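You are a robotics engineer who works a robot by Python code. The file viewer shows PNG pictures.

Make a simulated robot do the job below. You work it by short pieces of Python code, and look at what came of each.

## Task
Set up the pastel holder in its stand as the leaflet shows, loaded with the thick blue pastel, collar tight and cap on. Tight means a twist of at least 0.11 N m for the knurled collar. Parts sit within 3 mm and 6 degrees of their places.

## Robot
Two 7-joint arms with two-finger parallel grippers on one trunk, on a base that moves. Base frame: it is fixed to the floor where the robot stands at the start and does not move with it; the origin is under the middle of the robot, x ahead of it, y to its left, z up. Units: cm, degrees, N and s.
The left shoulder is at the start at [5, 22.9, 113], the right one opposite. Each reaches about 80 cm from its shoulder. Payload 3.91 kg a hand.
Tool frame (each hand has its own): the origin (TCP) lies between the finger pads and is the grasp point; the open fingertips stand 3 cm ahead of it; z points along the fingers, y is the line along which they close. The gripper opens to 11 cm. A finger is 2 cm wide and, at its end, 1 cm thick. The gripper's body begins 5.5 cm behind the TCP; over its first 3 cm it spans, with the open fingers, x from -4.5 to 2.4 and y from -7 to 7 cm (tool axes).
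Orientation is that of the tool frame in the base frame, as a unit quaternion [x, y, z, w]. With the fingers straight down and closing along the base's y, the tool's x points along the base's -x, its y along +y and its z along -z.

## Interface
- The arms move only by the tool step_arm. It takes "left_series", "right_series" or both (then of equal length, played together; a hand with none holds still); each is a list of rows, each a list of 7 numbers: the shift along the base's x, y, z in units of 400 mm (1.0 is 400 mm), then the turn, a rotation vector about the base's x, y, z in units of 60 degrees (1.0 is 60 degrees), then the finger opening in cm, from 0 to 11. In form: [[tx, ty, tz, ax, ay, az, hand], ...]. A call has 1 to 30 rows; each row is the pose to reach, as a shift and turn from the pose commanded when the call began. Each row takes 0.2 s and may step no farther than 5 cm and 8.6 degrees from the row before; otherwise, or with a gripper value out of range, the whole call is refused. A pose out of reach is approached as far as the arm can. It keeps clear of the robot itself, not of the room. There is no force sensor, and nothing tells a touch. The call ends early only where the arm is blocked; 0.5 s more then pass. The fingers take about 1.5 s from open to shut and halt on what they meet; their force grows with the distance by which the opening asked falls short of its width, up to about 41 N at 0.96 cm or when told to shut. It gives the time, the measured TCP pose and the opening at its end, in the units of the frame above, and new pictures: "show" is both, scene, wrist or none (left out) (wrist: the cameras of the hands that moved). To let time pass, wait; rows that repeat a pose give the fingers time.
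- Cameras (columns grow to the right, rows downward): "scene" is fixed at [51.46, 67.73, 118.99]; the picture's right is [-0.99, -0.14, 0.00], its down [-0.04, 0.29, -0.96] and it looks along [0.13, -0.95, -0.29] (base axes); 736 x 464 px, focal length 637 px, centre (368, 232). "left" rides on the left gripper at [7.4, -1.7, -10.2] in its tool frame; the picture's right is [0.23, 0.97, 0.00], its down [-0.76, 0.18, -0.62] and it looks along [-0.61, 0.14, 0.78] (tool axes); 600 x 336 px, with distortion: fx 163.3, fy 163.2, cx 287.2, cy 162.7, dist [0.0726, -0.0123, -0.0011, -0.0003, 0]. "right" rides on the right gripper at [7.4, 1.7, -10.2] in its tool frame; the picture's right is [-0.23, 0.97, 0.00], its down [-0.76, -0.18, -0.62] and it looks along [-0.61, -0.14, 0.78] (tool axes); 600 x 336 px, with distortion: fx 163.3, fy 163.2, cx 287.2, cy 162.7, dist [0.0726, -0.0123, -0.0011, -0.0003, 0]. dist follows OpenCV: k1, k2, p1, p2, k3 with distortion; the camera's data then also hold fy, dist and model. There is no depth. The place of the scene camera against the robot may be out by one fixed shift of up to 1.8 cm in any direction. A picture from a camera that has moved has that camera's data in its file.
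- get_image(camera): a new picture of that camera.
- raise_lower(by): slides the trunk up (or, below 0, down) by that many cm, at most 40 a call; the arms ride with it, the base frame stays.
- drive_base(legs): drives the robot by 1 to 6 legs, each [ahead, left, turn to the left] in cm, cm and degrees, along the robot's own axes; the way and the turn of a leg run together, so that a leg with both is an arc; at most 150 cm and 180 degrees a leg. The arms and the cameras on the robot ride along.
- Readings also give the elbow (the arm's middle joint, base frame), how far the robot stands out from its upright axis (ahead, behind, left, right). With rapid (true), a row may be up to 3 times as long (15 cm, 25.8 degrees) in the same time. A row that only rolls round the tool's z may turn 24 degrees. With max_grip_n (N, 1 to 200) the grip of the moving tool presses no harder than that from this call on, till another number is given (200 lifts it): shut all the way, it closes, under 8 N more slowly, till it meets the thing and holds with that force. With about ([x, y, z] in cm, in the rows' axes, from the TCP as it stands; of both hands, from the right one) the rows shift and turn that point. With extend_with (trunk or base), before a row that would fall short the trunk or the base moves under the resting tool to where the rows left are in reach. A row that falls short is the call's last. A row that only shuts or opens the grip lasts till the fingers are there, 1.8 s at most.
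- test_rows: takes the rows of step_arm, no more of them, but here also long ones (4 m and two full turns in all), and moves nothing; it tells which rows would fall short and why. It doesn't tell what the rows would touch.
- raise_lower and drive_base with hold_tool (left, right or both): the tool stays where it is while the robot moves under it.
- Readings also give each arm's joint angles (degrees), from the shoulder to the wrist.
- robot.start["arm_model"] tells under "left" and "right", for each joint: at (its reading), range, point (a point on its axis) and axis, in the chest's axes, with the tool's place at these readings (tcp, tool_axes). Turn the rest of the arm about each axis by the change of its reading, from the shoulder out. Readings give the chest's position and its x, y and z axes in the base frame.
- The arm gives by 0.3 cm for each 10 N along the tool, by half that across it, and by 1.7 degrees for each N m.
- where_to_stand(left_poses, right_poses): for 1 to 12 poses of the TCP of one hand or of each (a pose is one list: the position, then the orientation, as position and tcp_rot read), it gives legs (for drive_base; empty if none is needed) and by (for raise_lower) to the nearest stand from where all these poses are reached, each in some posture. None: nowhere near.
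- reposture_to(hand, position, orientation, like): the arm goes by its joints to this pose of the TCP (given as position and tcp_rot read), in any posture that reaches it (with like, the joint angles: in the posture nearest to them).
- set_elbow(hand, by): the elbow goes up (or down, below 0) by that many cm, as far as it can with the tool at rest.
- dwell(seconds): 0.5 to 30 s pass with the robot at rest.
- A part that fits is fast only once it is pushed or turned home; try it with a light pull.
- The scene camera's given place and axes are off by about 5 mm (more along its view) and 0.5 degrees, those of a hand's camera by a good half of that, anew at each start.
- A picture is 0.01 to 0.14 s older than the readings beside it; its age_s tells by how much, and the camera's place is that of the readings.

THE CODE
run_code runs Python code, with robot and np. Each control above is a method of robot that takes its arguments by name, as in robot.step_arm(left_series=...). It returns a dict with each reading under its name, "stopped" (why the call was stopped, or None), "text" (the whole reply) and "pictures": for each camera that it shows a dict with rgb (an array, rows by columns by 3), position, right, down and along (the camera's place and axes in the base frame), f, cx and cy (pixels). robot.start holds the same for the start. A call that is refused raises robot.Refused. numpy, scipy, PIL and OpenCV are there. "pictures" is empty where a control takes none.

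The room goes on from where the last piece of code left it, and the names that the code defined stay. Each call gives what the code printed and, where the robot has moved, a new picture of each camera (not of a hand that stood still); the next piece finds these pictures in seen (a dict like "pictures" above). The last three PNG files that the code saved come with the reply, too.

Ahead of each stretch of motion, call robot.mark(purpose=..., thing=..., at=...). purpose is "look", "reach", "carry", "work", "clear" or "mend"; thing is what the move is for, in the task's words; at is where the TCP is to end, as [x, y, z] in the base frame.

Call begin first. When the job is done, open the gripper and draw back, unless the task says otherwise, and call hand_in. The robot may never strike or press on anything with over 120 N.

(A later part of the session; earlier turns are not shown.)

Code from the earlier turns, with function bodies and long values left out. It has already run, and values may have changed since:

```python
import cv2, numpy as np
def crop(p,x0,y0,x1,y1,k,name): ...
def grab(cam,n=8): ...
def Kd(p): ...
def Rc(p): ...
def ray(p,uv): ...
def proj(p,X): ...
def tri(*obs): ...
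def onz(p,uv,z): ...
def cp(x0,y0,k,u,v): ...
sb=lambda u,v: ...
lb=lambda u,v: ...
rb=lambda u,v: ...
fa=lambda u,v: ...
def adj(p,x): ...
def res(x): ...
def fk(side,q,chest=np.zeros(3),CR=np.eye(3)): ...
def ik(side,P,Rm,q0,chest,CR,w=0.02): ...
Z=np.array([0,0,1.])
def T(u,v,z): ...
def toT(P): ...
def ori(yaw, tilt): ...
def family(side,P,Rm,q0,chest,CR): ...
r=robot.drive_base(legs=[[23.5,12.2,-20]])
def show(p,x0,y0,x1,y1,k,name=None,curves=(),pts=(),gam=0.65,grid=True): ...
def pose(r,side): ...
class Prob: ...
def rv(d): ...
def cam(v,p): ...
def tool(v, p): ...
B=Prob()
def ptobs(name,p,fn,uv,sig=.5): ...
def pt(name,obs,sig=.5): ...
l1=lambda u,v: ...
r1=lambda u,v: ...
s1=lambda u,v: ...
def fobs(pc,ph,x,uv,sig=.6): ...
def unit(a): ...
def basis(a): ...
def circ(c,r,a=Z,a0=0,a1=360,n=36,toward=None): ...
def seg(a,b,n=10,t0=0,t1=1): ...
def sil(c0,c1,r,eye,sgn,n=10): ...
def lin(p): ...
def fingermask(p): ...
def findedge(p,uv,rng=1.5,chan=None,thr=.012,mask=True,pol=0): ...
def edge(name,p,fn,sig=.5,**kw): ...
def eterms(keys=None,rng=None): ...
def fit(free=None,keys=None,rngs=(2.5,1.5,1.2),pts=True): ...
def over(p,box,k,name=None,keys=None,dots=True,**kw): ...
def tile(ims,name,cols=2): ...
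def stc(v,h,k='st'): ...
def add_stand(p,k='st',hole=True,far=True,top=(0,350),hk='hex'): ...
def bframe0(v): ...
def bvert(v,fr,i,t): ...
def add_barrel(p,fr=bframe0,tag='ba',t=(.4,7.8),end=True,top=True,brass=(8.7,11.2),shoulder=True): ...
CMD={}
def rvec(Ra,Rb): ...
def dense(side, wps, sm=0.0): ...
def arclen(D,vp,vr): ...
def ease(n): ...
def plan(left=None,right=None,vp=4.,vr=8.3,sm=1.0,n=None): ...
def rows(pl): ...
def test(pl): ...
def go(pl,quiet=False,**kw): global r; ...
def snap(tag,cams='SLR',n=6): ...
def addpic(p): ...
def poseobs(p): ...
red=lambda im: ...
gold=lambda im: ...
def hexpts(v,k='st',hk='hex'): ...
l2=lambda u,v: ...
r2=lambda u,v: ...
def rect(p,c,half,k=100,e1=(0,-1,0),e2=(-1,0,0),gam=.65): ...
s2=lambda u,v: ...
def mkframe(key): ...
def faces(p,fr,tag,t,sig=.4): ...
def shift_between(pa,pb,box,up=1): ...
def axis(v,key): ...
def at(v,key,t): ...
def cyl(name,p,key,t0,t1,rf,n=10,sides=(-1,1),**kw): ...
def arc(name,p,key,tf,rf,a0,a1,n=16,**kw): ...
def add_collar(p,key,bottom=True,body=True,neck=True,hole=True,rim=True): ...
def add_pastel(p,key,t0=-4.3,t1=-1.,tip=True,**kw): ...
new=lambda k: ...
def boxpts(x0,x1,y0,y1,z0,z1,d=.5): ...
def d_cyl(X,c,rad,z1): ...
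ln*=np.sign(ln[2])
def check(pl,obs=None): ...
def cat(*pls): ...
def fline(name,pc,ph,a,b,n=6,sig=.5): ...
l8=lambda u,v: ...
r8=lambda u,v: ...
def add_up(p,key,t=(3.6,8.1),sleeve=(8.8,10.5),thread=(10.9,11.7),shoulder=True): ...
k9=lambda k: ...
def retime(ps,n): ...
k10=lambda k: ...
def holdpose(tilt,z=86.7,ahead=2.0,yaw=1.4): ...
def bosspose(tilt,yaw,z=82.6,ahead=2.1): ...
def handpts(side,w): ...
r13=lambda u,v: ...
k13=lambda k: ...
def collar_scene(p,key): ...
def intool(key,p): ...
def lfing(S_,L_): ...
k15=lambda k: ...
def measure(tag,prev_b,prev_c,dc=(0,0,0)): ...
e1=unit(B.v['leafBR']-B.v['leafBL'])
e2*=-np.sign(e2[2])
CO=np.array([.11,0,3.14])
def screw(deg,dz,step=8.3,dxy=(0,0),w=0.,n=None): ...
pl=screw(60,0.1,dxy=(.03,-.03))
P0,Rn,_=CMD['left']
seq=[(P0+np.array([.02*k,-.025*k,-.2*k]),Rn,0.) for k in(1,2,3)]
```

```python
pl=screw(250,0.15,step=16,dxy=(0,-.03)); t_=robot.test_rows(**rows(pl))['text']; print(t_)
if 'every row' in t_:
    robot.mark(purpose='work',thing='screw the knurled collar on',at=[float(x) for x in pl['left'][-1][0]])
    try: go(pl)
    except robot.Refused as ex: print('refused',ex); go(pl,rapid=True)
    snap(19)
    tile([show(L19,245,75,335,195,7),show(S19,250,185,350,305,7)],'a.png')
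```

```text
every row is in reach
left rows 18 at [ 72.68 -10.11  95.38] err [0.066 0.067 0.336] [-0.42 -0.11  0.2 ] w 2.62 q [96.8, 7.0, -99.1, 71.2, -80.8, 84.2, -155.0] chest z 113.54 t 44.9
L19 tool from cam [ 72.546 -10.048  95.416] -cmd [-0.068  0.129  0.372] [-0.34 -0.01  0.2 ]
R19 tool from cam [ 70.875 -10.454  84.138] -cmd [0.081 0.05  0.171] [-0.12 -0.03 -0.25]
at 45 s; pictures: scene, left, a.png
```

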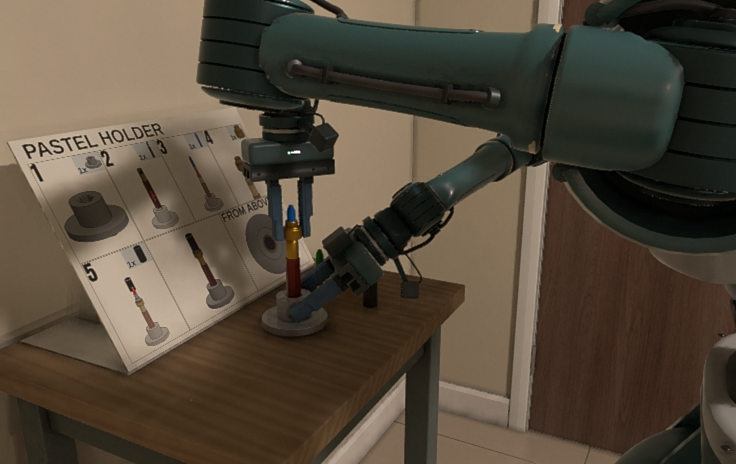

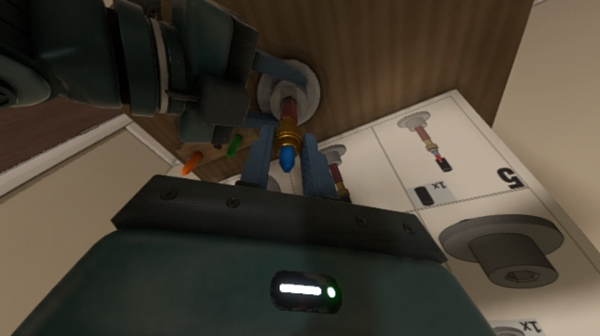

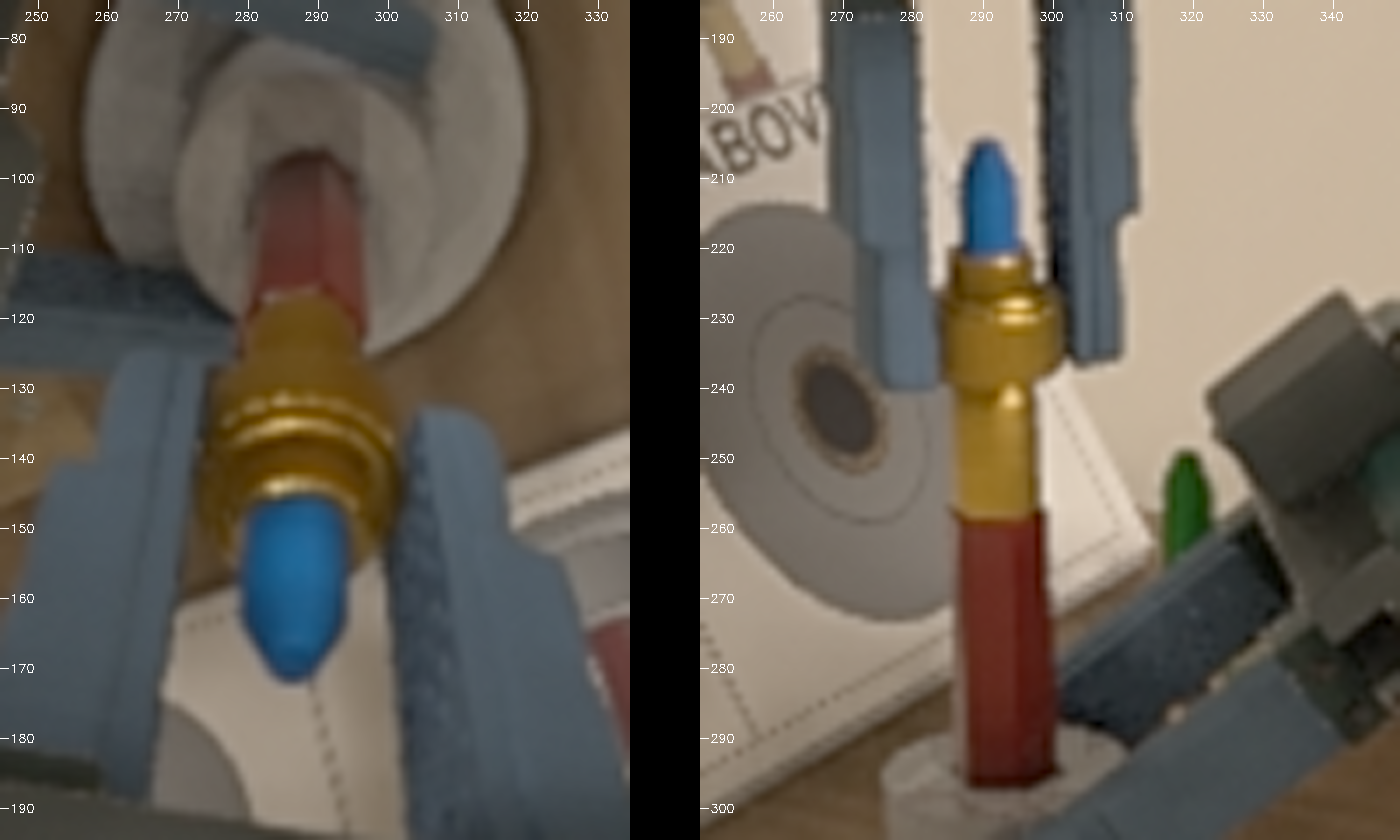

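```python
def toolfit(tag):
    S_,L_=[globals()[c+str(tag)] for c in 'SL']
    B.terms.append(('read@'+L_['id'],lambda v:(tool(v,L_)[0]-L_['P'])/.15))
    edge('st_disc',L_,lambda v,e:circ(stc(v,v['std'][1]),v['std'][0],Z,-110,110,50,e)); edge('st_top',L_,lambda v,e:circ(stc(v,v['std'][3]),v['std'][2],Z,-120,120,30,e))
    h=L_['w']/2; P,R=tool(B.v,L_); e=cam(B.v,S_)['position']; sg=1 if (e-P)@R[:,1]>0 else -1
    fline('tip',S_,L_,[-.7,sg*(h+.95),3],[.7,sg*(h+.95),3],sig=.3)
    kk=lambda k:k.endswith('S%s'%tag) or k.endswith('L%s'%tag)
    fit(['e_'+L_['id']],keys=kk,rngs=(4,2,1.5,1.2)); print(tag,tool(B.v,L_)[0],B.sd['e_'+L_['id']][:3])
for t in(17,18,19): toolfit(t)
def collar_z(tag,guess):
    S_=globals()['S%s'%tag]; c='c%s'%tag; B.add(c,np.r_[guess,0,0],[.3,.1,.4,.5,.5])
    cyl('neck',S_,c,1.75,2.3,lambda v:v['cd'][2],4,mask=False); cyl('body',S_,c,.15,1.1,lambda v:v['cd'][0],6,mask=False)
    arc('botL',S_,c,lambda v:0,lambda v:v['cd'][0],-65,-35,5,mask=False); arc('botR',S_,c,lambda v:0,lambda v:v['cd'][0],35,65,5,mask=False); arc('top',S_,c,lambda v:v['cd'][3],lambda v:v['pd'][0]+.06,-40,40,6,mask=False)
    fit([c],keys=lambda k:k.startswith(c),rngs=(2,1.5,1.2),pts=False); print(c,B.v[c])
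collar_z(19,[72.55,-9.8,92.3])
print('collar in fingers',shift_between(L18,L19,(274,126,300,143)))
tile([show(L18,265,115,310,180,10),show(L19,265,115,310,180,10),over(S19,(270,198,315,263),10),show(S16,270,198,315,263,10),show(S18,270,198,315,263,10),show(S19,270,198,315,263,10)],'a.png',3)
```

```text
17 [72.421 -9.72  95.867] [0.037 0.039 0.023]
18 [72.444 -9.803 95.579] [0.037 0.039 0.023]
19 [ 72.672 -10.023  95.352] [0.036 0.038 0.042]
c19 [72.339 -9.811 92.422  0.127  0.007]
collar in fingers (array([-0.705,  0.763], dtype=float32), 0.741)
at 45 s; pictures: a.png
```

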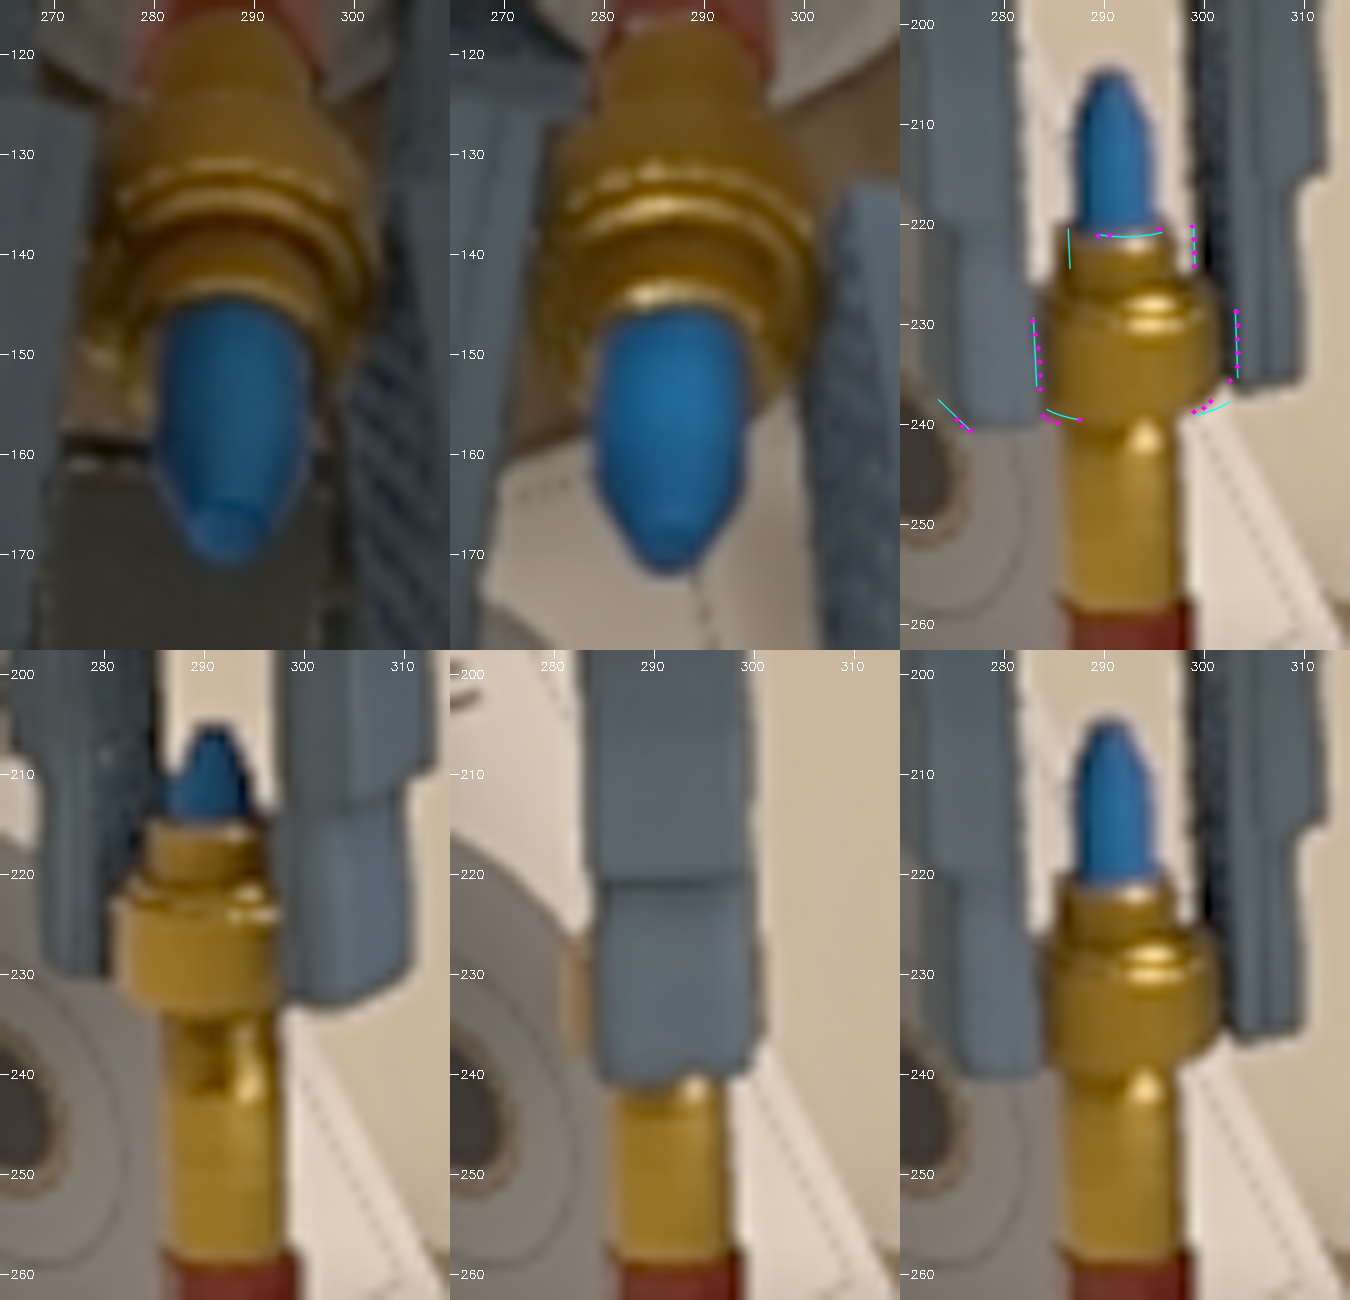

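```python
def rewind(deg,z,c=(72.61,-9.95),w=3.6):
    P,R,_=CMD['left']; P1=np.r_[c,z]; out=[(np.r_[P[:2],z],R,2.6),(np.r_[P[:2],z],R,w)]
    N=1
    while ease(N)[1]*deg>22.5: N+=1
    for t in ease(N)[0]: out.append((np.r_[P[:2],z]+(P1-np.r_[P[:2],z])*t,rv([0,0,deg*t])@R,w))
    return dict(left=out)
print(CMD['left'][0],CMD['left'][0]+CMD['left'][1]@CO)
pl=rewind(318,CMD['left'][0][2]+.30); t_=robot.test_rows(**rows(pl))['text']; print(t_)
if 'every row' in t_:
    robot.mark(purpose='work',thing='fresh grip on the knurled collar',at=[float(x) for x in pl['left'][-1][0]])
    go(pl); snap(20)
    tile([show(L20,245,75,335,195,7),show(S20,250,185,350,305,7)],'a.png')
```

```text
[ 72.614 -10.177  95.044] [ 72.549 -10.075  91.904]
every row is in reach
left rows 18 at [72.77 -9.71 95.5 ] err [0.16  0.24  0.156] [-0.19  0.18  0.18] w 3.6 q [111.8, 1.7, -122.9, 71.5, -56.9, 69.5, 156.9] chest z 113.43 t 48.9
L20 tool from cam [72.419 -9.681 95.28 ] -cmd [-0.191  0.269 -0.064] [-0.06  0.23  0.14]
R20 tool from cam [ 70.875 -10.454  84.138] -cmd [0.081 0.05  0.171] [-0.12 -0.03 -0.25]
at 49 s; pictures: scene, left, a.png
```

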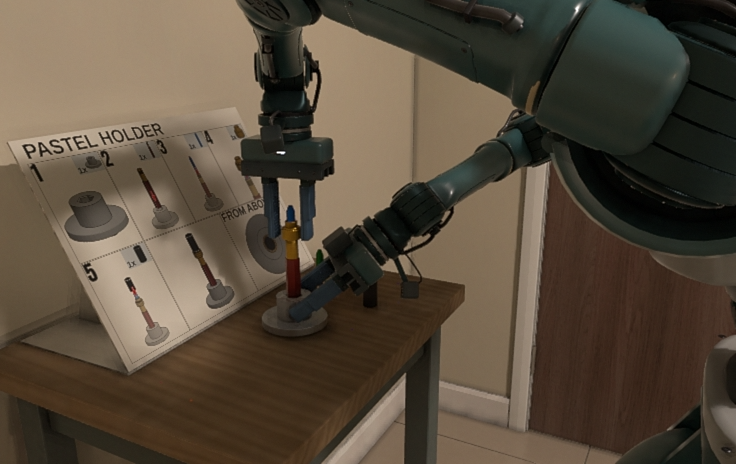

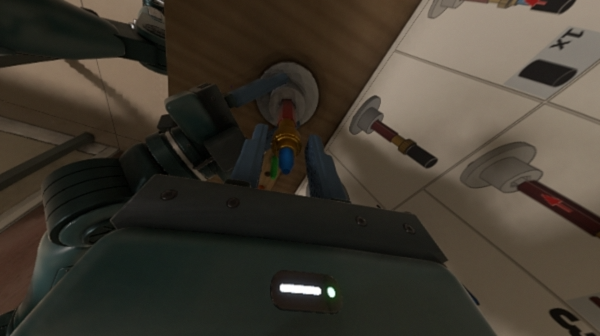

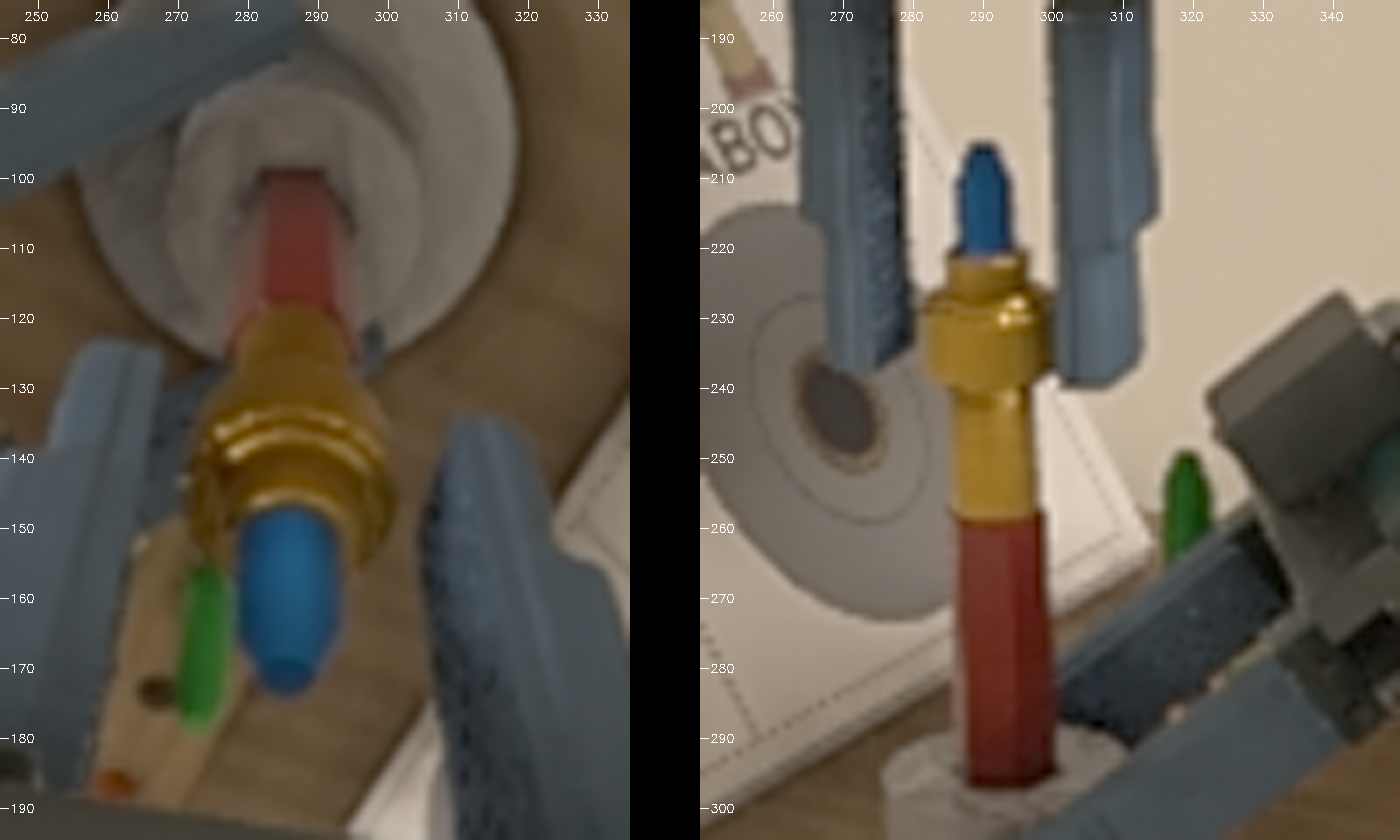

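```python
CO=np.array([0.,0,3.1])
P,R,_=CMD['left']; P1=P+np.array([-.11,-.04,0])
robot.mark(purpose='work',thing='screw the knurled collar tight',at=[float(x) for x in P1-[0,0,.25]])
go(dict(left=[(P1,R,3.1),(P1,R,0.)]),max_grip_n=10); snap(21)
pl=screw(318,0.27,step=16,dxy=(.02,0)); t_=robot.test_rows(**rows(pl))['text']; print(t_)
if 'every row' in t_:
    go(pl); snap(22)
    tile([show(L21,265,115,310,180,10),show(L22,265,115,310,180,10),show(L19,265,115,310,180,10),show(S21,270,198,315,263,10),show(S22,270,198,315,263,10),show(S19,270,198,315,263,10)],'a.png',3)
    print('collar 19->22',shift_between(S19,S22,(284,217,299,243)),'tip',shift_between(S19,S22,(285,201,297,214)))
```

```text
left rows 2 at [72.54 -9.82 95.42] err [0.04  0.17  0.076] [-0.19  0.18  0.18] w 2.58 q [111.9, 1.6, -122.8, 71.7, -56.9, 69.5, 157.2] chest z 113.43 t 49.9
L21 tool from cam [72.273 -9.74  95.449] -cmd [-0.227  0.25   0.105] [-0.06  0.23  0.16]
R21 tool from cam [ 70.875 -10.454  84.137] -cmd [0.081 0.05  0.171] [-0.12 -0.02 -0.25]
every row is in reach
left rows 22 at [72.54 -9.94 95.11] err [0.012 0.048 0.036] [-0.32 -0.16 -0.51] w 2.57 q [96.2, 7.3, -98.5, 71.7, -81.7, 84.7, -155.3] chest z 113.76 t 54.7
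L22 tool from cam [ 72.485 -10.02   95.168] -cmd [-0.042 -0.032  0.094] [-0.23 -0.13 -0.56]
R22 tool from cam [ 70.995 -10.481  84.103] -cmd [0.2   0.023 0.136] [-0.13  0.04 -0.24]
collar 19->22 (array([0.043, 1.11 ], dtype=float32), 0.943) tip (array([-0.066,  0.31 ], dtype=float32), 0.997)
at 55 s; pictures: scene, left, a.png
```

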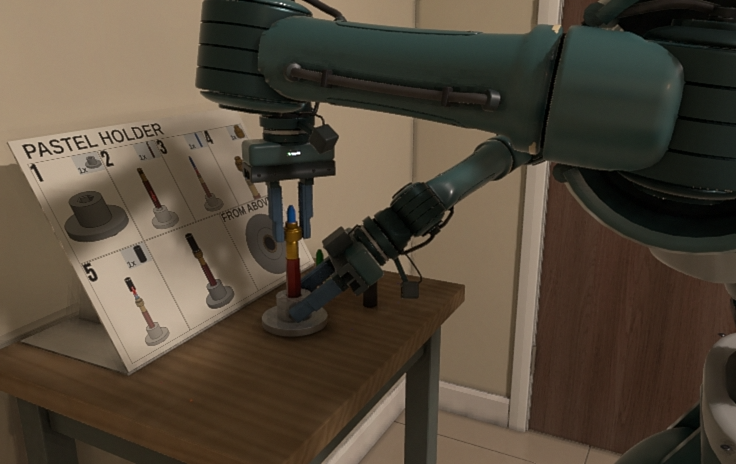

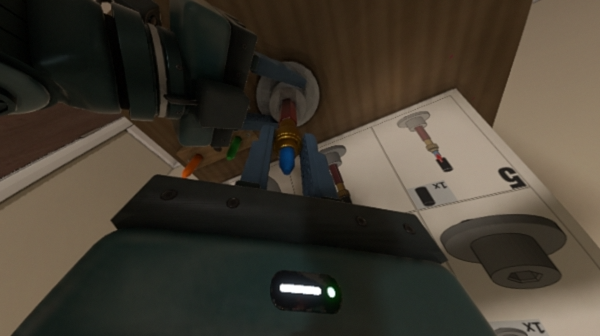

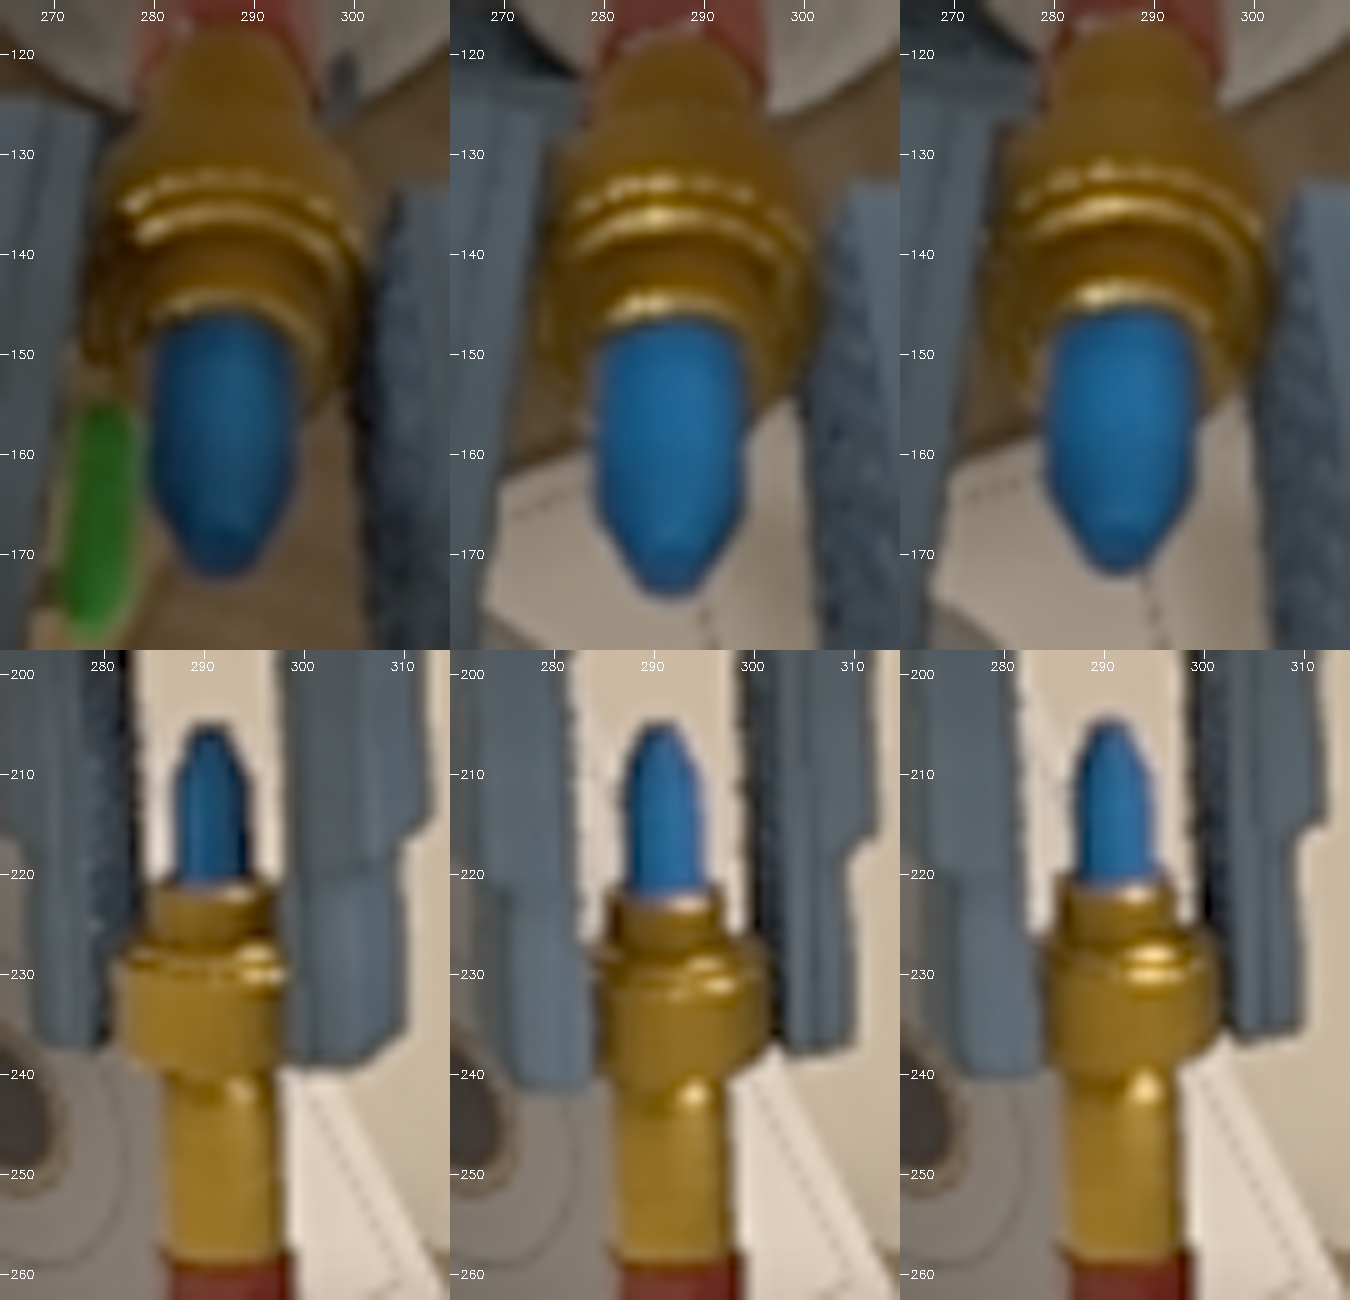

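```python
def stroke(tag,prev,deg=318,dz=.16,z=None,grip=None):
    P,R,_=CMD['left']; z=P[2]+.04 if z is None else z
    pl=rewind(deg,z,c=(72.50,-9.99),w=3.5); pl['left']=pl['left'][1:]; a=pl['left'][-1]; pl['left'][-1]=(a[0],a[1],3.2); pl['left'].append((a[0],a[1],0.))
    robot.mark(purpose='work',thing='screw the knurled collar tight',at=[float(x) for x in a[0]-[0,0,dz]])
    go(pl,**({'max_grip_n':grip} if grip else {})); 
    if r['stopped']: return
    snap('%sa'%tag)
    go(screw(deg,dz,step=18,dxy=(.02,0))); snap(tag)
    S_,L_,R_=[globals()[c+str(tag)] for c in 'SLR']; Sp,Lp,Rp=[globals()[c+str(prev)] for c in 'SLR']
    a=shift_between(Sp,S_,(284,218,299,245)); b=shift_between(Sp,S_,(285,201,297,214)); print('collar',a,'tip',b,'sank cm',(a[0][1]-b[0][1])/7.1)
    print('right cam: background',shift_between(Rp,R_,(430,60,590,150)),'barrel',shift_between(Rp,R_,(275,162,312,180)),'stand',shift_between(Rp,R_,(225,85,340,118)))
    tile([show(globals()['L%sa'%tag],265,115,310,180,10),show(L_,265,115,310,180,10),show(Lp,265,115,310,180,10),show(globals()['S%sa'%tag],270,198,315,263,10),show(S_,270,198,315,263,10),show(Sp,270,198,315,263,10)],'a.png',3)
stroke(23,22)
```

```text
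left rows 18 at [72.46 -9.83 95.12] err [-0.04   0.16   0.006] [-0.13 -0.07  0.02] w 2.57 q [111.3, 1.7, -122.5, 72.1, -58.0, 69.1, 157.7] chest z 113.5 t 59.6
L23a tool from cam [72.259 -9.769 95.099] -cmd [-0.241  0.221 -0.015] [-0.05 -0.03  0.02]
R23a tool from cam [ 70.993 -10.486  84.104] -cmd [0.199 0.018 0.138] [-0.13  0.03 -0.21]
left rows 20 at [72.7  -9.84 95.02] err [0.172 0.148 0.066] [-0.16  0.14 -0.15] w 2.54 q [95.4, 7.4, -98.3, 71.6, -82.3, 84.5, -155.2] chest z 113.97 t 64.0
L23 tool from cam [72.462 -9.938 94.973] -cmd [-0.066  0.05   0.019] [-0.17  0.07 -0.23]
R23 tool from cam [ 70.993 -10.485  84.103] -cmd [0.199 0.019 0.137] [-0.14  0.04 -0.21]
collar (array([-0.461,  0.833], dtype=float32), 0.923) tip (array([-0.423, -0.044], dtype=float32), 0.992) sank cm 0.12355751
right cam: background (array([-0.254,  0.078], dtype=float32), 0.999) barrel (array([ 0.007, -0.184], dtype=float32), 1.0) stand (array([-0.014,  0.001], dtype=float32), 1.0)
at 64 s; pictures: scene, a.png
```

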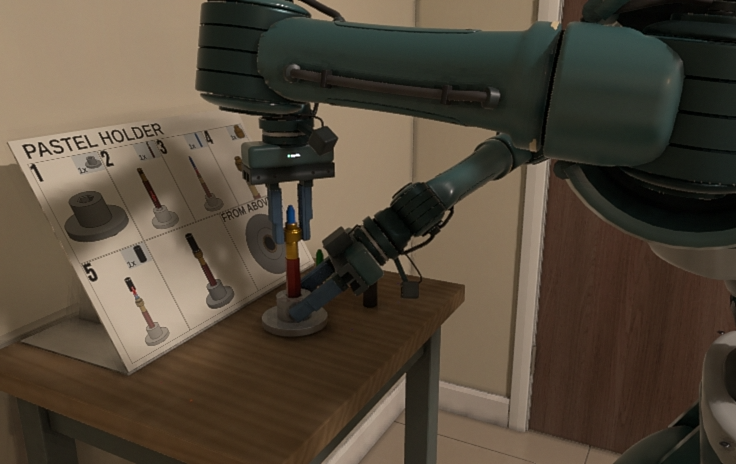

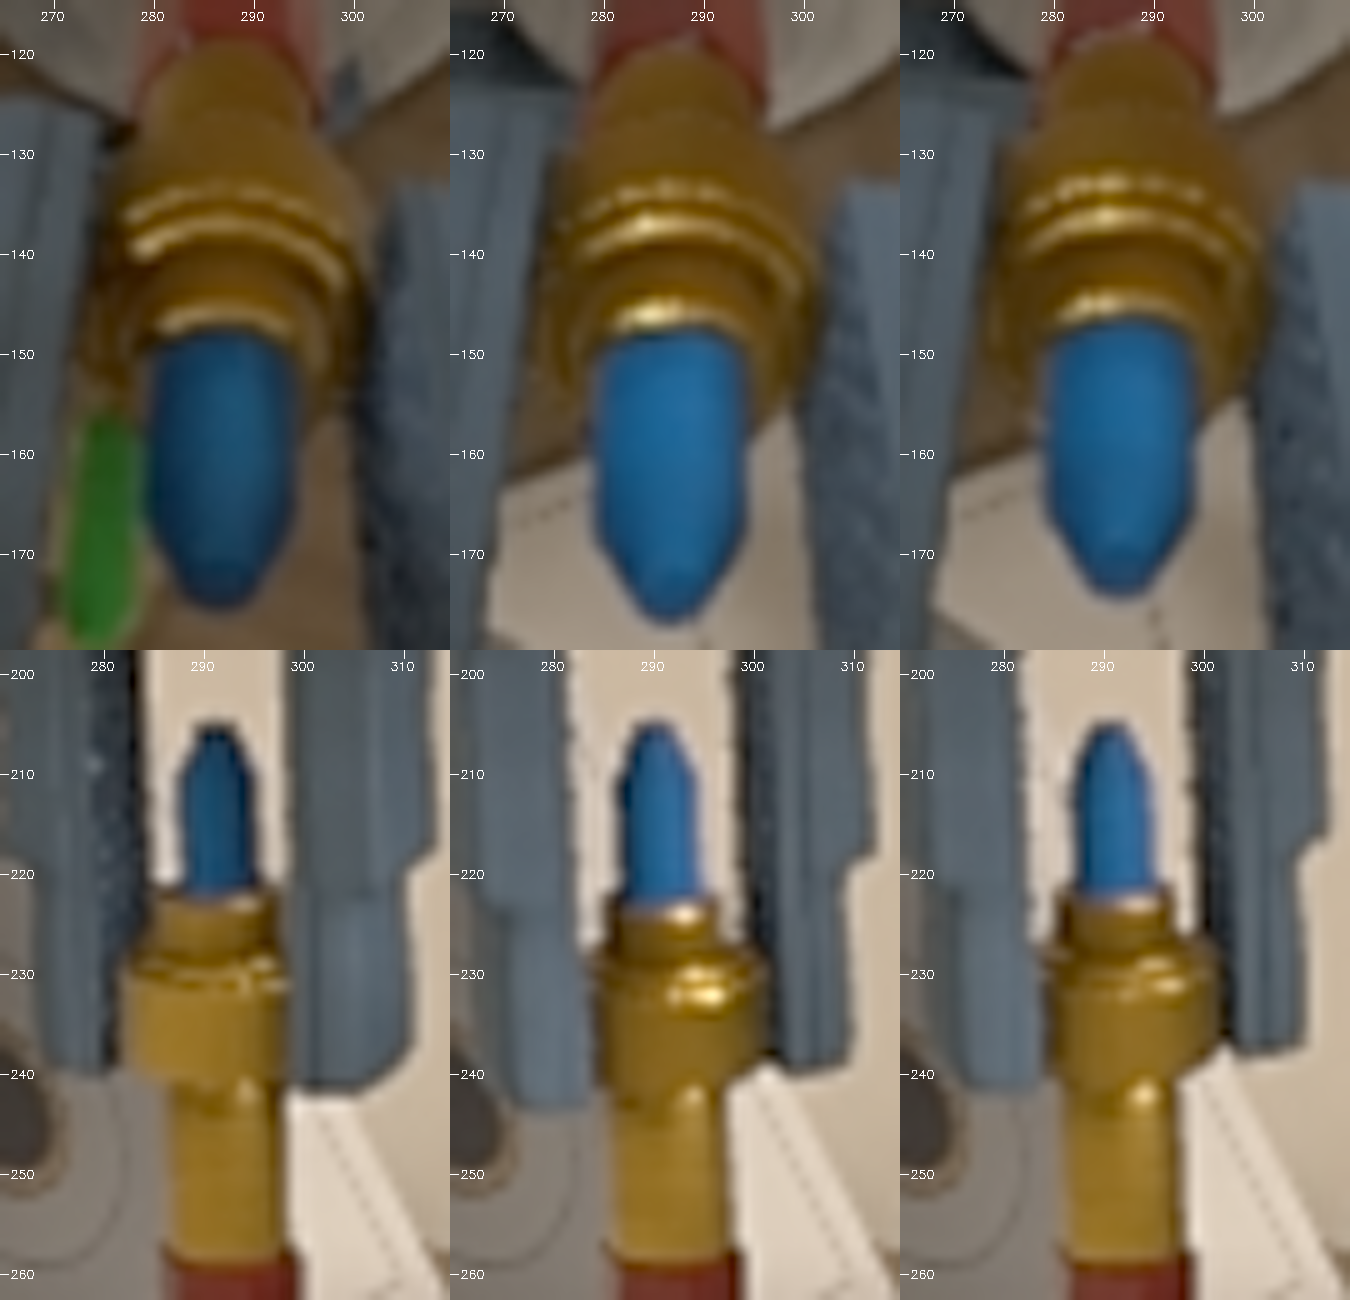

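```python
stroke(24,23,dz=.13,z=CMD['left'][0][2]+.08)
```

```text
left rows 18 at [72.69 -9.72 95.12] err [0.19  0.27  0.086] [-0.13 -0.07 -0.07] w 2.53 q [110.1, 2.3, -121.1, 72.1, -59.9, 69.7, 158.2] chest z 113.75 t 68.7
L24a tool from cam [72.277 -9.868 95.001] -cmd [-0.223  0.122 -0.033] [ 0.02 -0.12 -0.2 ]
R24a tool from cam [ 70.994 -10.487  84.106] -cmd [0.199 0.017 0.14 ] [-0.13  0.03 -0.22]
left rows 20 at [72.62 -9.74 95.02] err [0.092 0.248 0.116] [-0.27 -0.07 -0.15] w 2.52 q [96.1, 7.4, -98.7, 72.1, -81.7, 84.3, -154.7] chest z 113.61 t 73.7
L24 tool from cam [72.386 -9.963 94.903] -cmd [-0.141  0.025 -0.001] [-0.21 -0.   -0.1 ]
R24 tool from cam [ 70.982 -10.489  84.104] -cmd [0.188 0.015 0.138] [-0.13  0.03 -0.18]
collar (array([0.725, 1.012], dtype=float32), 0.954) tip (array([ 0.95 , -0.133], dtype=float32), 0.993) sank cm 0.161294
right cam: background (array([-0.272,  0.05 ], dtype=float32), 0.998) barrel (array([-0.049,  0.213], dtype=float32), 1.0) stand (array([ 0.024, -0.03 ], dtype=float32), 0.999)
at 74 s; pictures: scene, a.png
```

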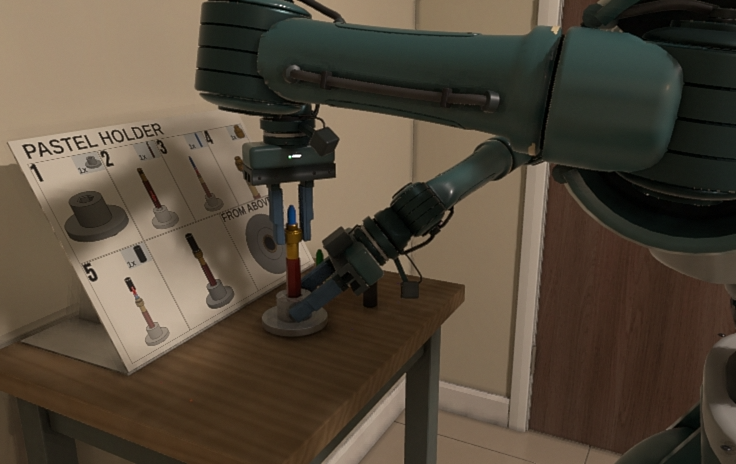

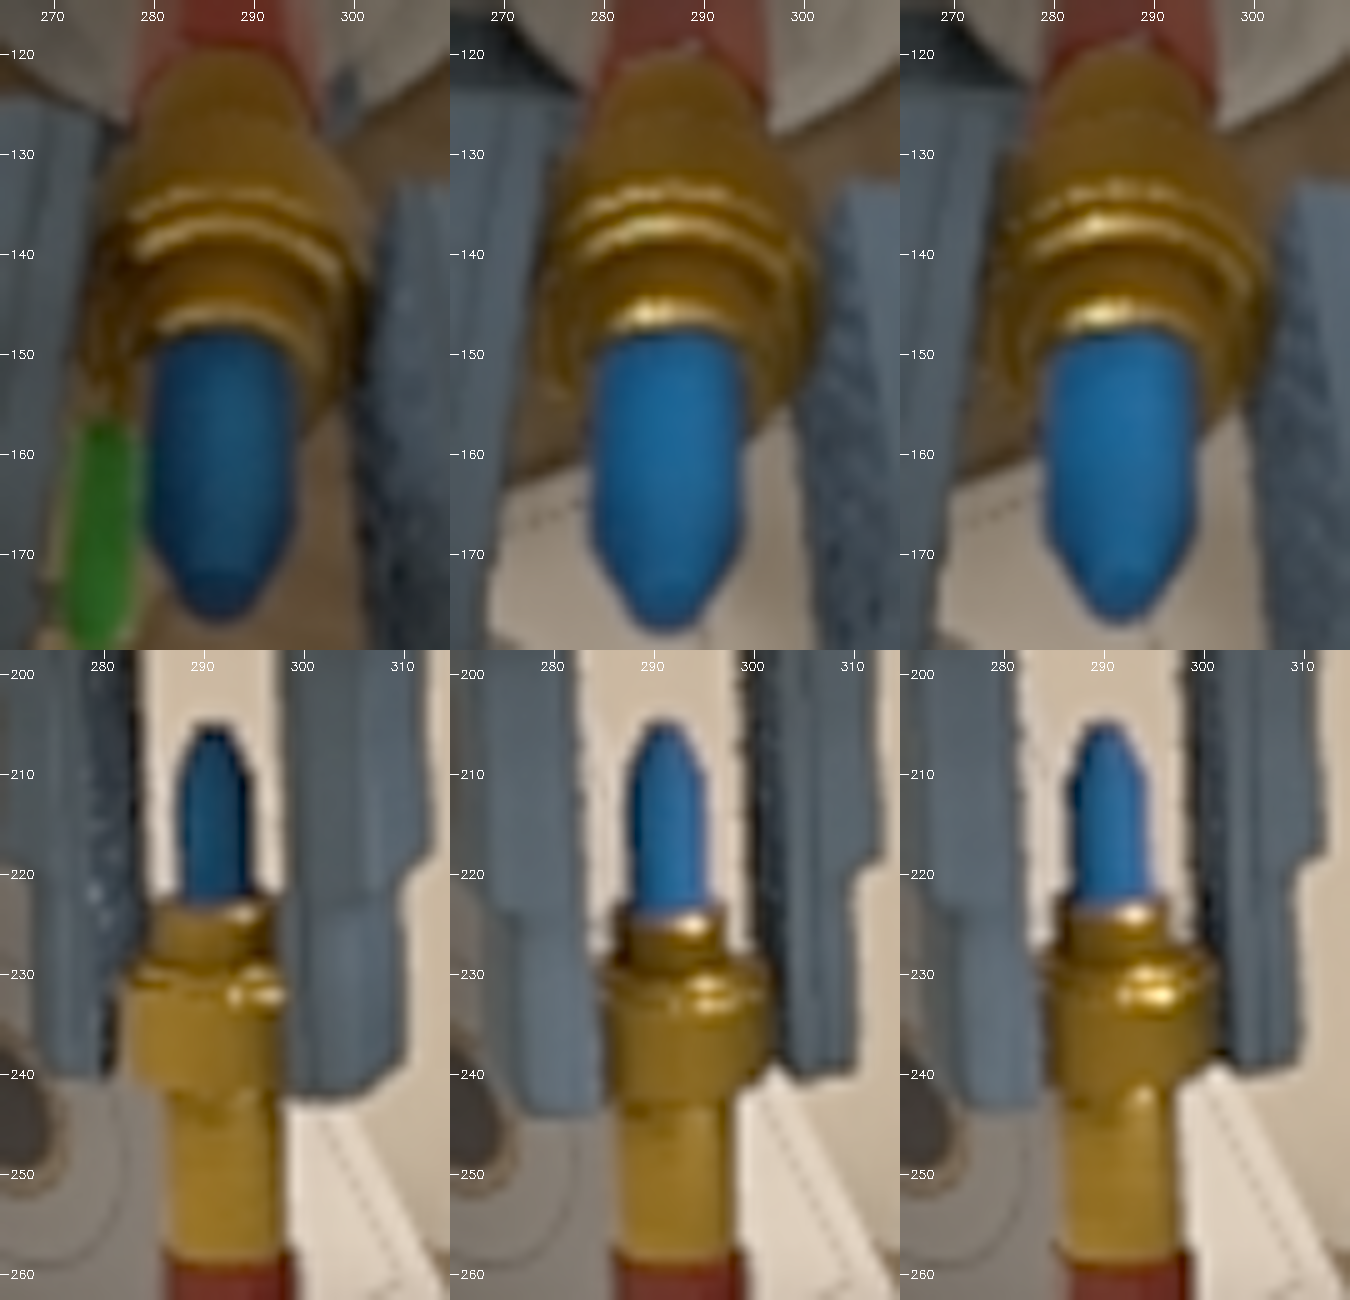

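```python
P,R,_=CMD['left']; pl=rewind(318,P[2]+.08,c=(72.50,-9.99),w=3.5); pl['left']=pl['left'][1:]; a=pl['left'][-1]; pl['left'][-1]=(a[0],a[1],3.2); pl['left'].append((a[0],a[1],0.))
robot.mark(purpose='work',thing='screw the knurled collar tight',at=[float(x) for x in a[0]-[0,0,.05]])
go(pl); snap(25)
go(screw(138,.05,step=16)); snap(26)
def rcam(a,b): print('right cam: background',shift_between(a,b,(430,60,590,150)),'barrel',shift_between(a,b,(275,162,312,180)),'stand',shift_between(a,b,(225,85,340,118)))
rcam(R24,R25); rcam(R25,R26)
tile([show(L25,265,115,310,180,10),show(L26,265,115,310,180,10),show(R25,270,150,315,190,10),show(S25,270,198,315,263,10),show(S26,270,198,315,263,10),show(R26,270,150,315,190,10)],'a.png',3)
```

```text
left rows 18 at [72.39 -9.85 95.05] err [-0.11   0.14   0.066] [-0.29 -0.05  0.02] w 2.44 q [110.5, 2.2, -121.3, 72.2, -59.3, 69.7, 158.1] chest z 113.61 t 78.6
L25 tool from cam [72.173 -9.835 95.108] -cmd [-0.327  0.155  0.124] [-0.19  0.04 -0.01]
R25 tool from cam [ 70.983 -10.494  84.103] -cmd [0.189 0.01  0.136] [-0.14  0.04 -0.2 ]
left rows 11 at [72.33 -9.91 95.  ] err [-0.165  0.06   0.066] [ 0.26 -0.19 -0.31] w 2.43 q [103.1, 5.9, -108.6, 72.4, -72.4, 77.9, 23.8] chest z 113.22 t 81.3
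L26 tool from cam [72.482 -9.541 94.946] -cmd [-0.012  0.429  0.012] [ 0.12 -0.32 -0.33]
R26 tool from cam [ 70.983 -10.493  84.107] -cmd [0.188 0.011 0.14 ] [-0.15  0.06 -0.2 ]
right cam: background (array([ 0.21 , -0.015], dtype=float32), 0.999) barrel (array([ 0.069, -0.106], dtype=float32), 0.999) stand (array([-0.015,  0.031], dtype=float32), 0.999)
right cam: background (array([0.009, 0.097], dtype=float32), 0.998) barrel (array([-0.013,  0.151], dtype=float32), 1.0) stand (array([ 0.009, -0.044], dtype=float32), 0.999)
at 81 s; pictures: scene, left, a.png
```

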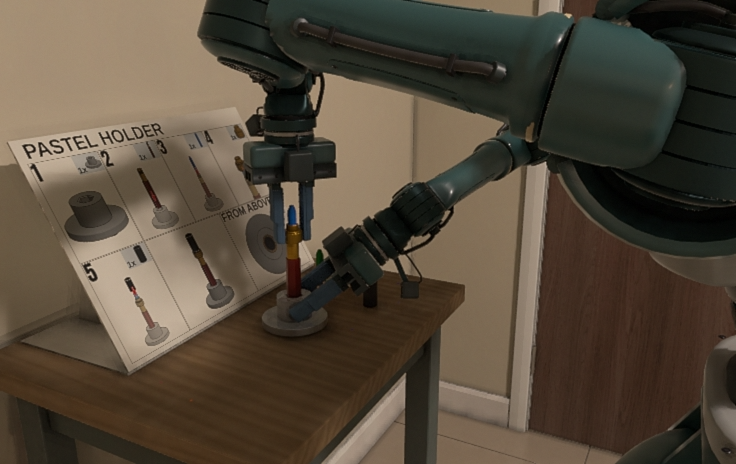

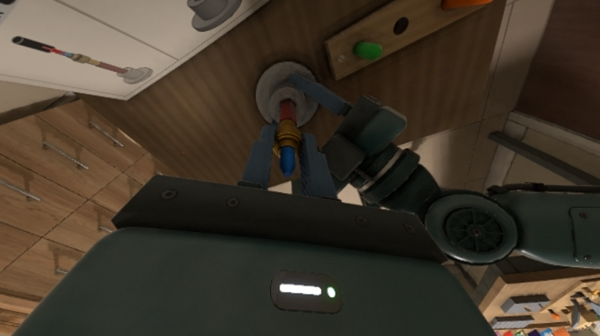

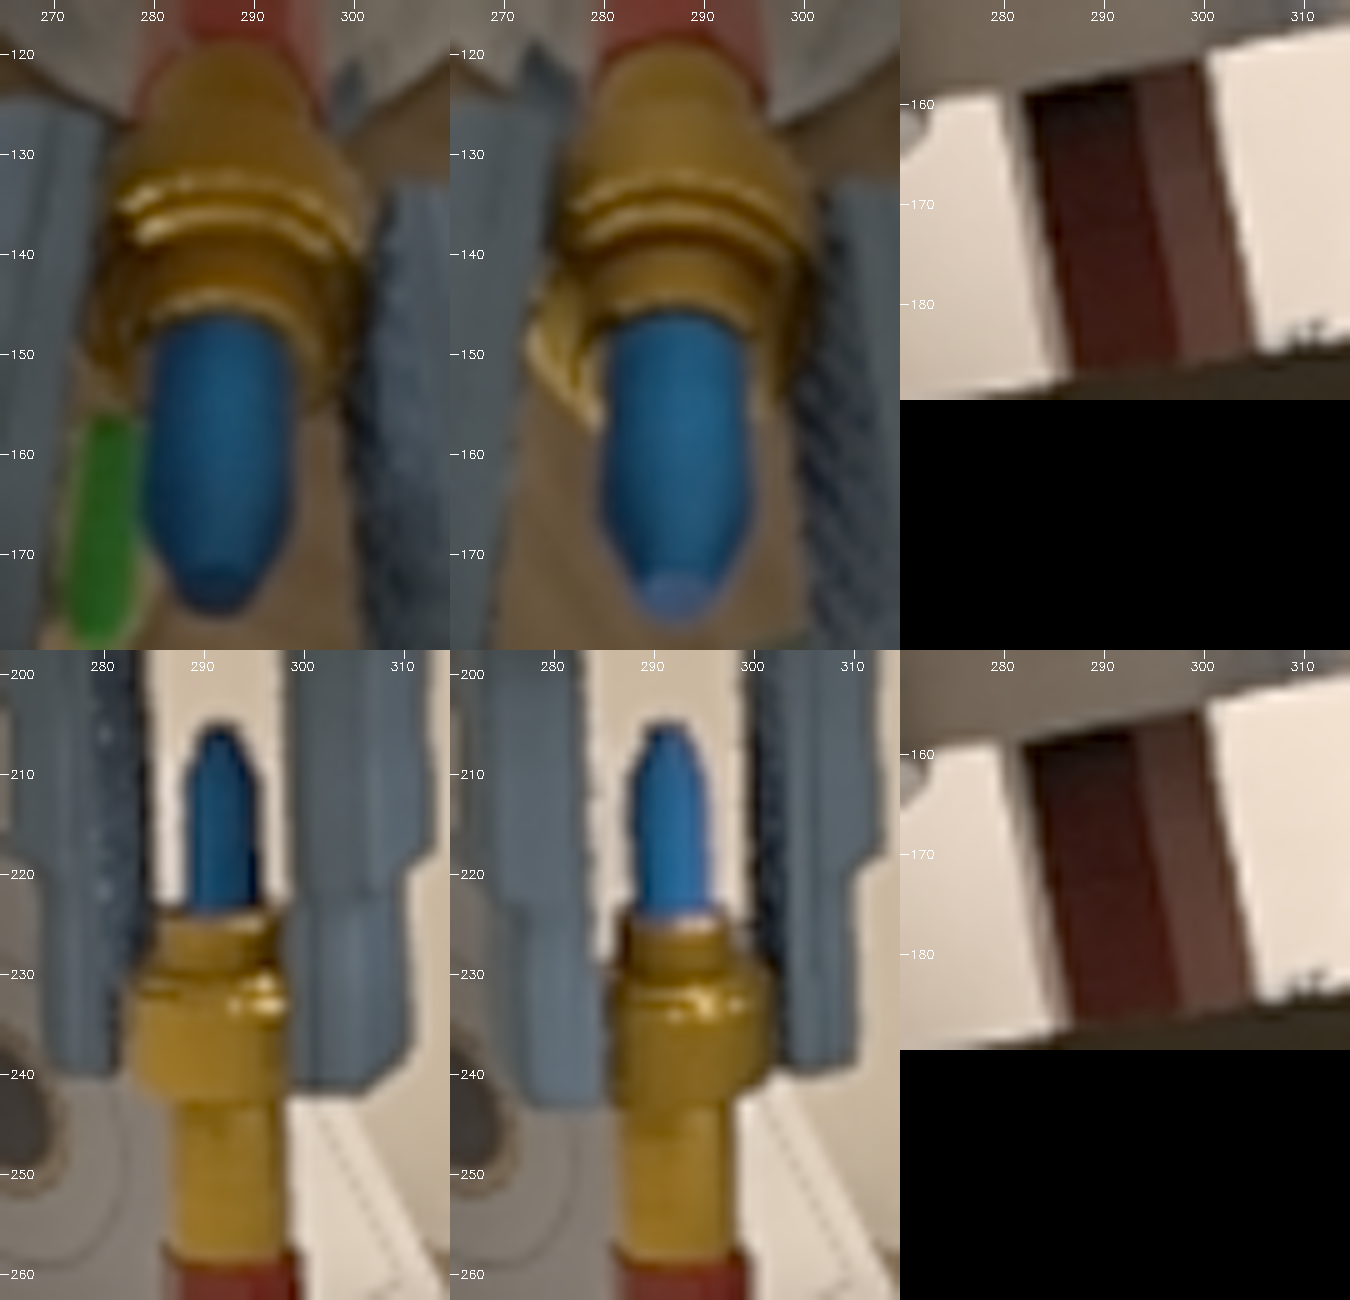

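```python
robot.mark(purpose='work',thing='screw the knurled collar tight',at=[float(x) for x in CMD['left'][0]-[0,0,.07]])
go(screw(180,.07,step=16,dxy=(.02,0))); snap(27)
rcam(R26,R27)
def sank(Sp,S_):
    a=shift_between(Sp,S_,(284,219,299,246)); b=shift_between(Sp,S_,(285,201,297,214)); c=shift_between(Sp,S_,(282,252,302,266)); print('collar',a,'tip',b,'shoulder',c,'sank cm',(a[0][1]-b[0][1])/7.1,(a[0][1]-c[0][1])/7.1)
sank(S24,S27); sank(S26,S27); sank(S19,S27)
tile([show(L26,265,115,310,180,10),show(L27,265,115,310,180,10),show(R27,270,150,315,190,10),show(S26,270,198,315,263,10),show(S27,270,198,315,263,10),show(S24,270,198,315,263,10)],'a.png',3)
```

```text
left rows 13 at [72.49 -9.78 94.98] err [-0.038  0.208  0.116] [-0.17 -0.12 -0.05] w 2.44 q [96.3, 7.4, -98.8, 72.0, -81.5, 84.4, -154.8] chest z 113.35 t 85.3
L27 tool from cam [72.325 -9.851 94.907] -cmd [-0.203  0.137  0.043] [-0.24 -0.01 -0.24]
R27 tool from cam [ 70.977 -10.493  84.107] -cmd [0.183 0.011 0.14 ] [-0.15  0.06 -0.29]
right cam: background (array([ 0.84 , -0.168], dtype=float32), 0.997) barrel (array([0.053, 2.225], dtype=float32), 0.993) stand (array([-0.029, -0.017], dtype=float32), 0.999)
collar (array([0.056, 0.334], dtype=float32), 0.949) tip (array([-0.142, -0.324], dtype=float32), 0.993) shoulder (array([ 0.171, -0.28 ], dtype=float32), 0.993) sank cm 0.09257357 0.08649369
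collar (array([-0.412,  0.043], dtype=float32), 0.945) tip (array([-0.397, -0.299], dtype=float32), 0.989) shoulder (array([-0.056, -0.137], dtype=float32), 0.997) sank cm 0.048136108 0.025346784
collar (array([0.42 , 3.456], dtype=float32), 0.837) tip (array([ 0.338, -0.144], dtype=float32), 0.992) shoulder (array([ 0.405, -0.096], dtype=float32), 0.983) sank cm 0.507013 0.5002304
at 85 s; pictures: scene, left, a.png
```

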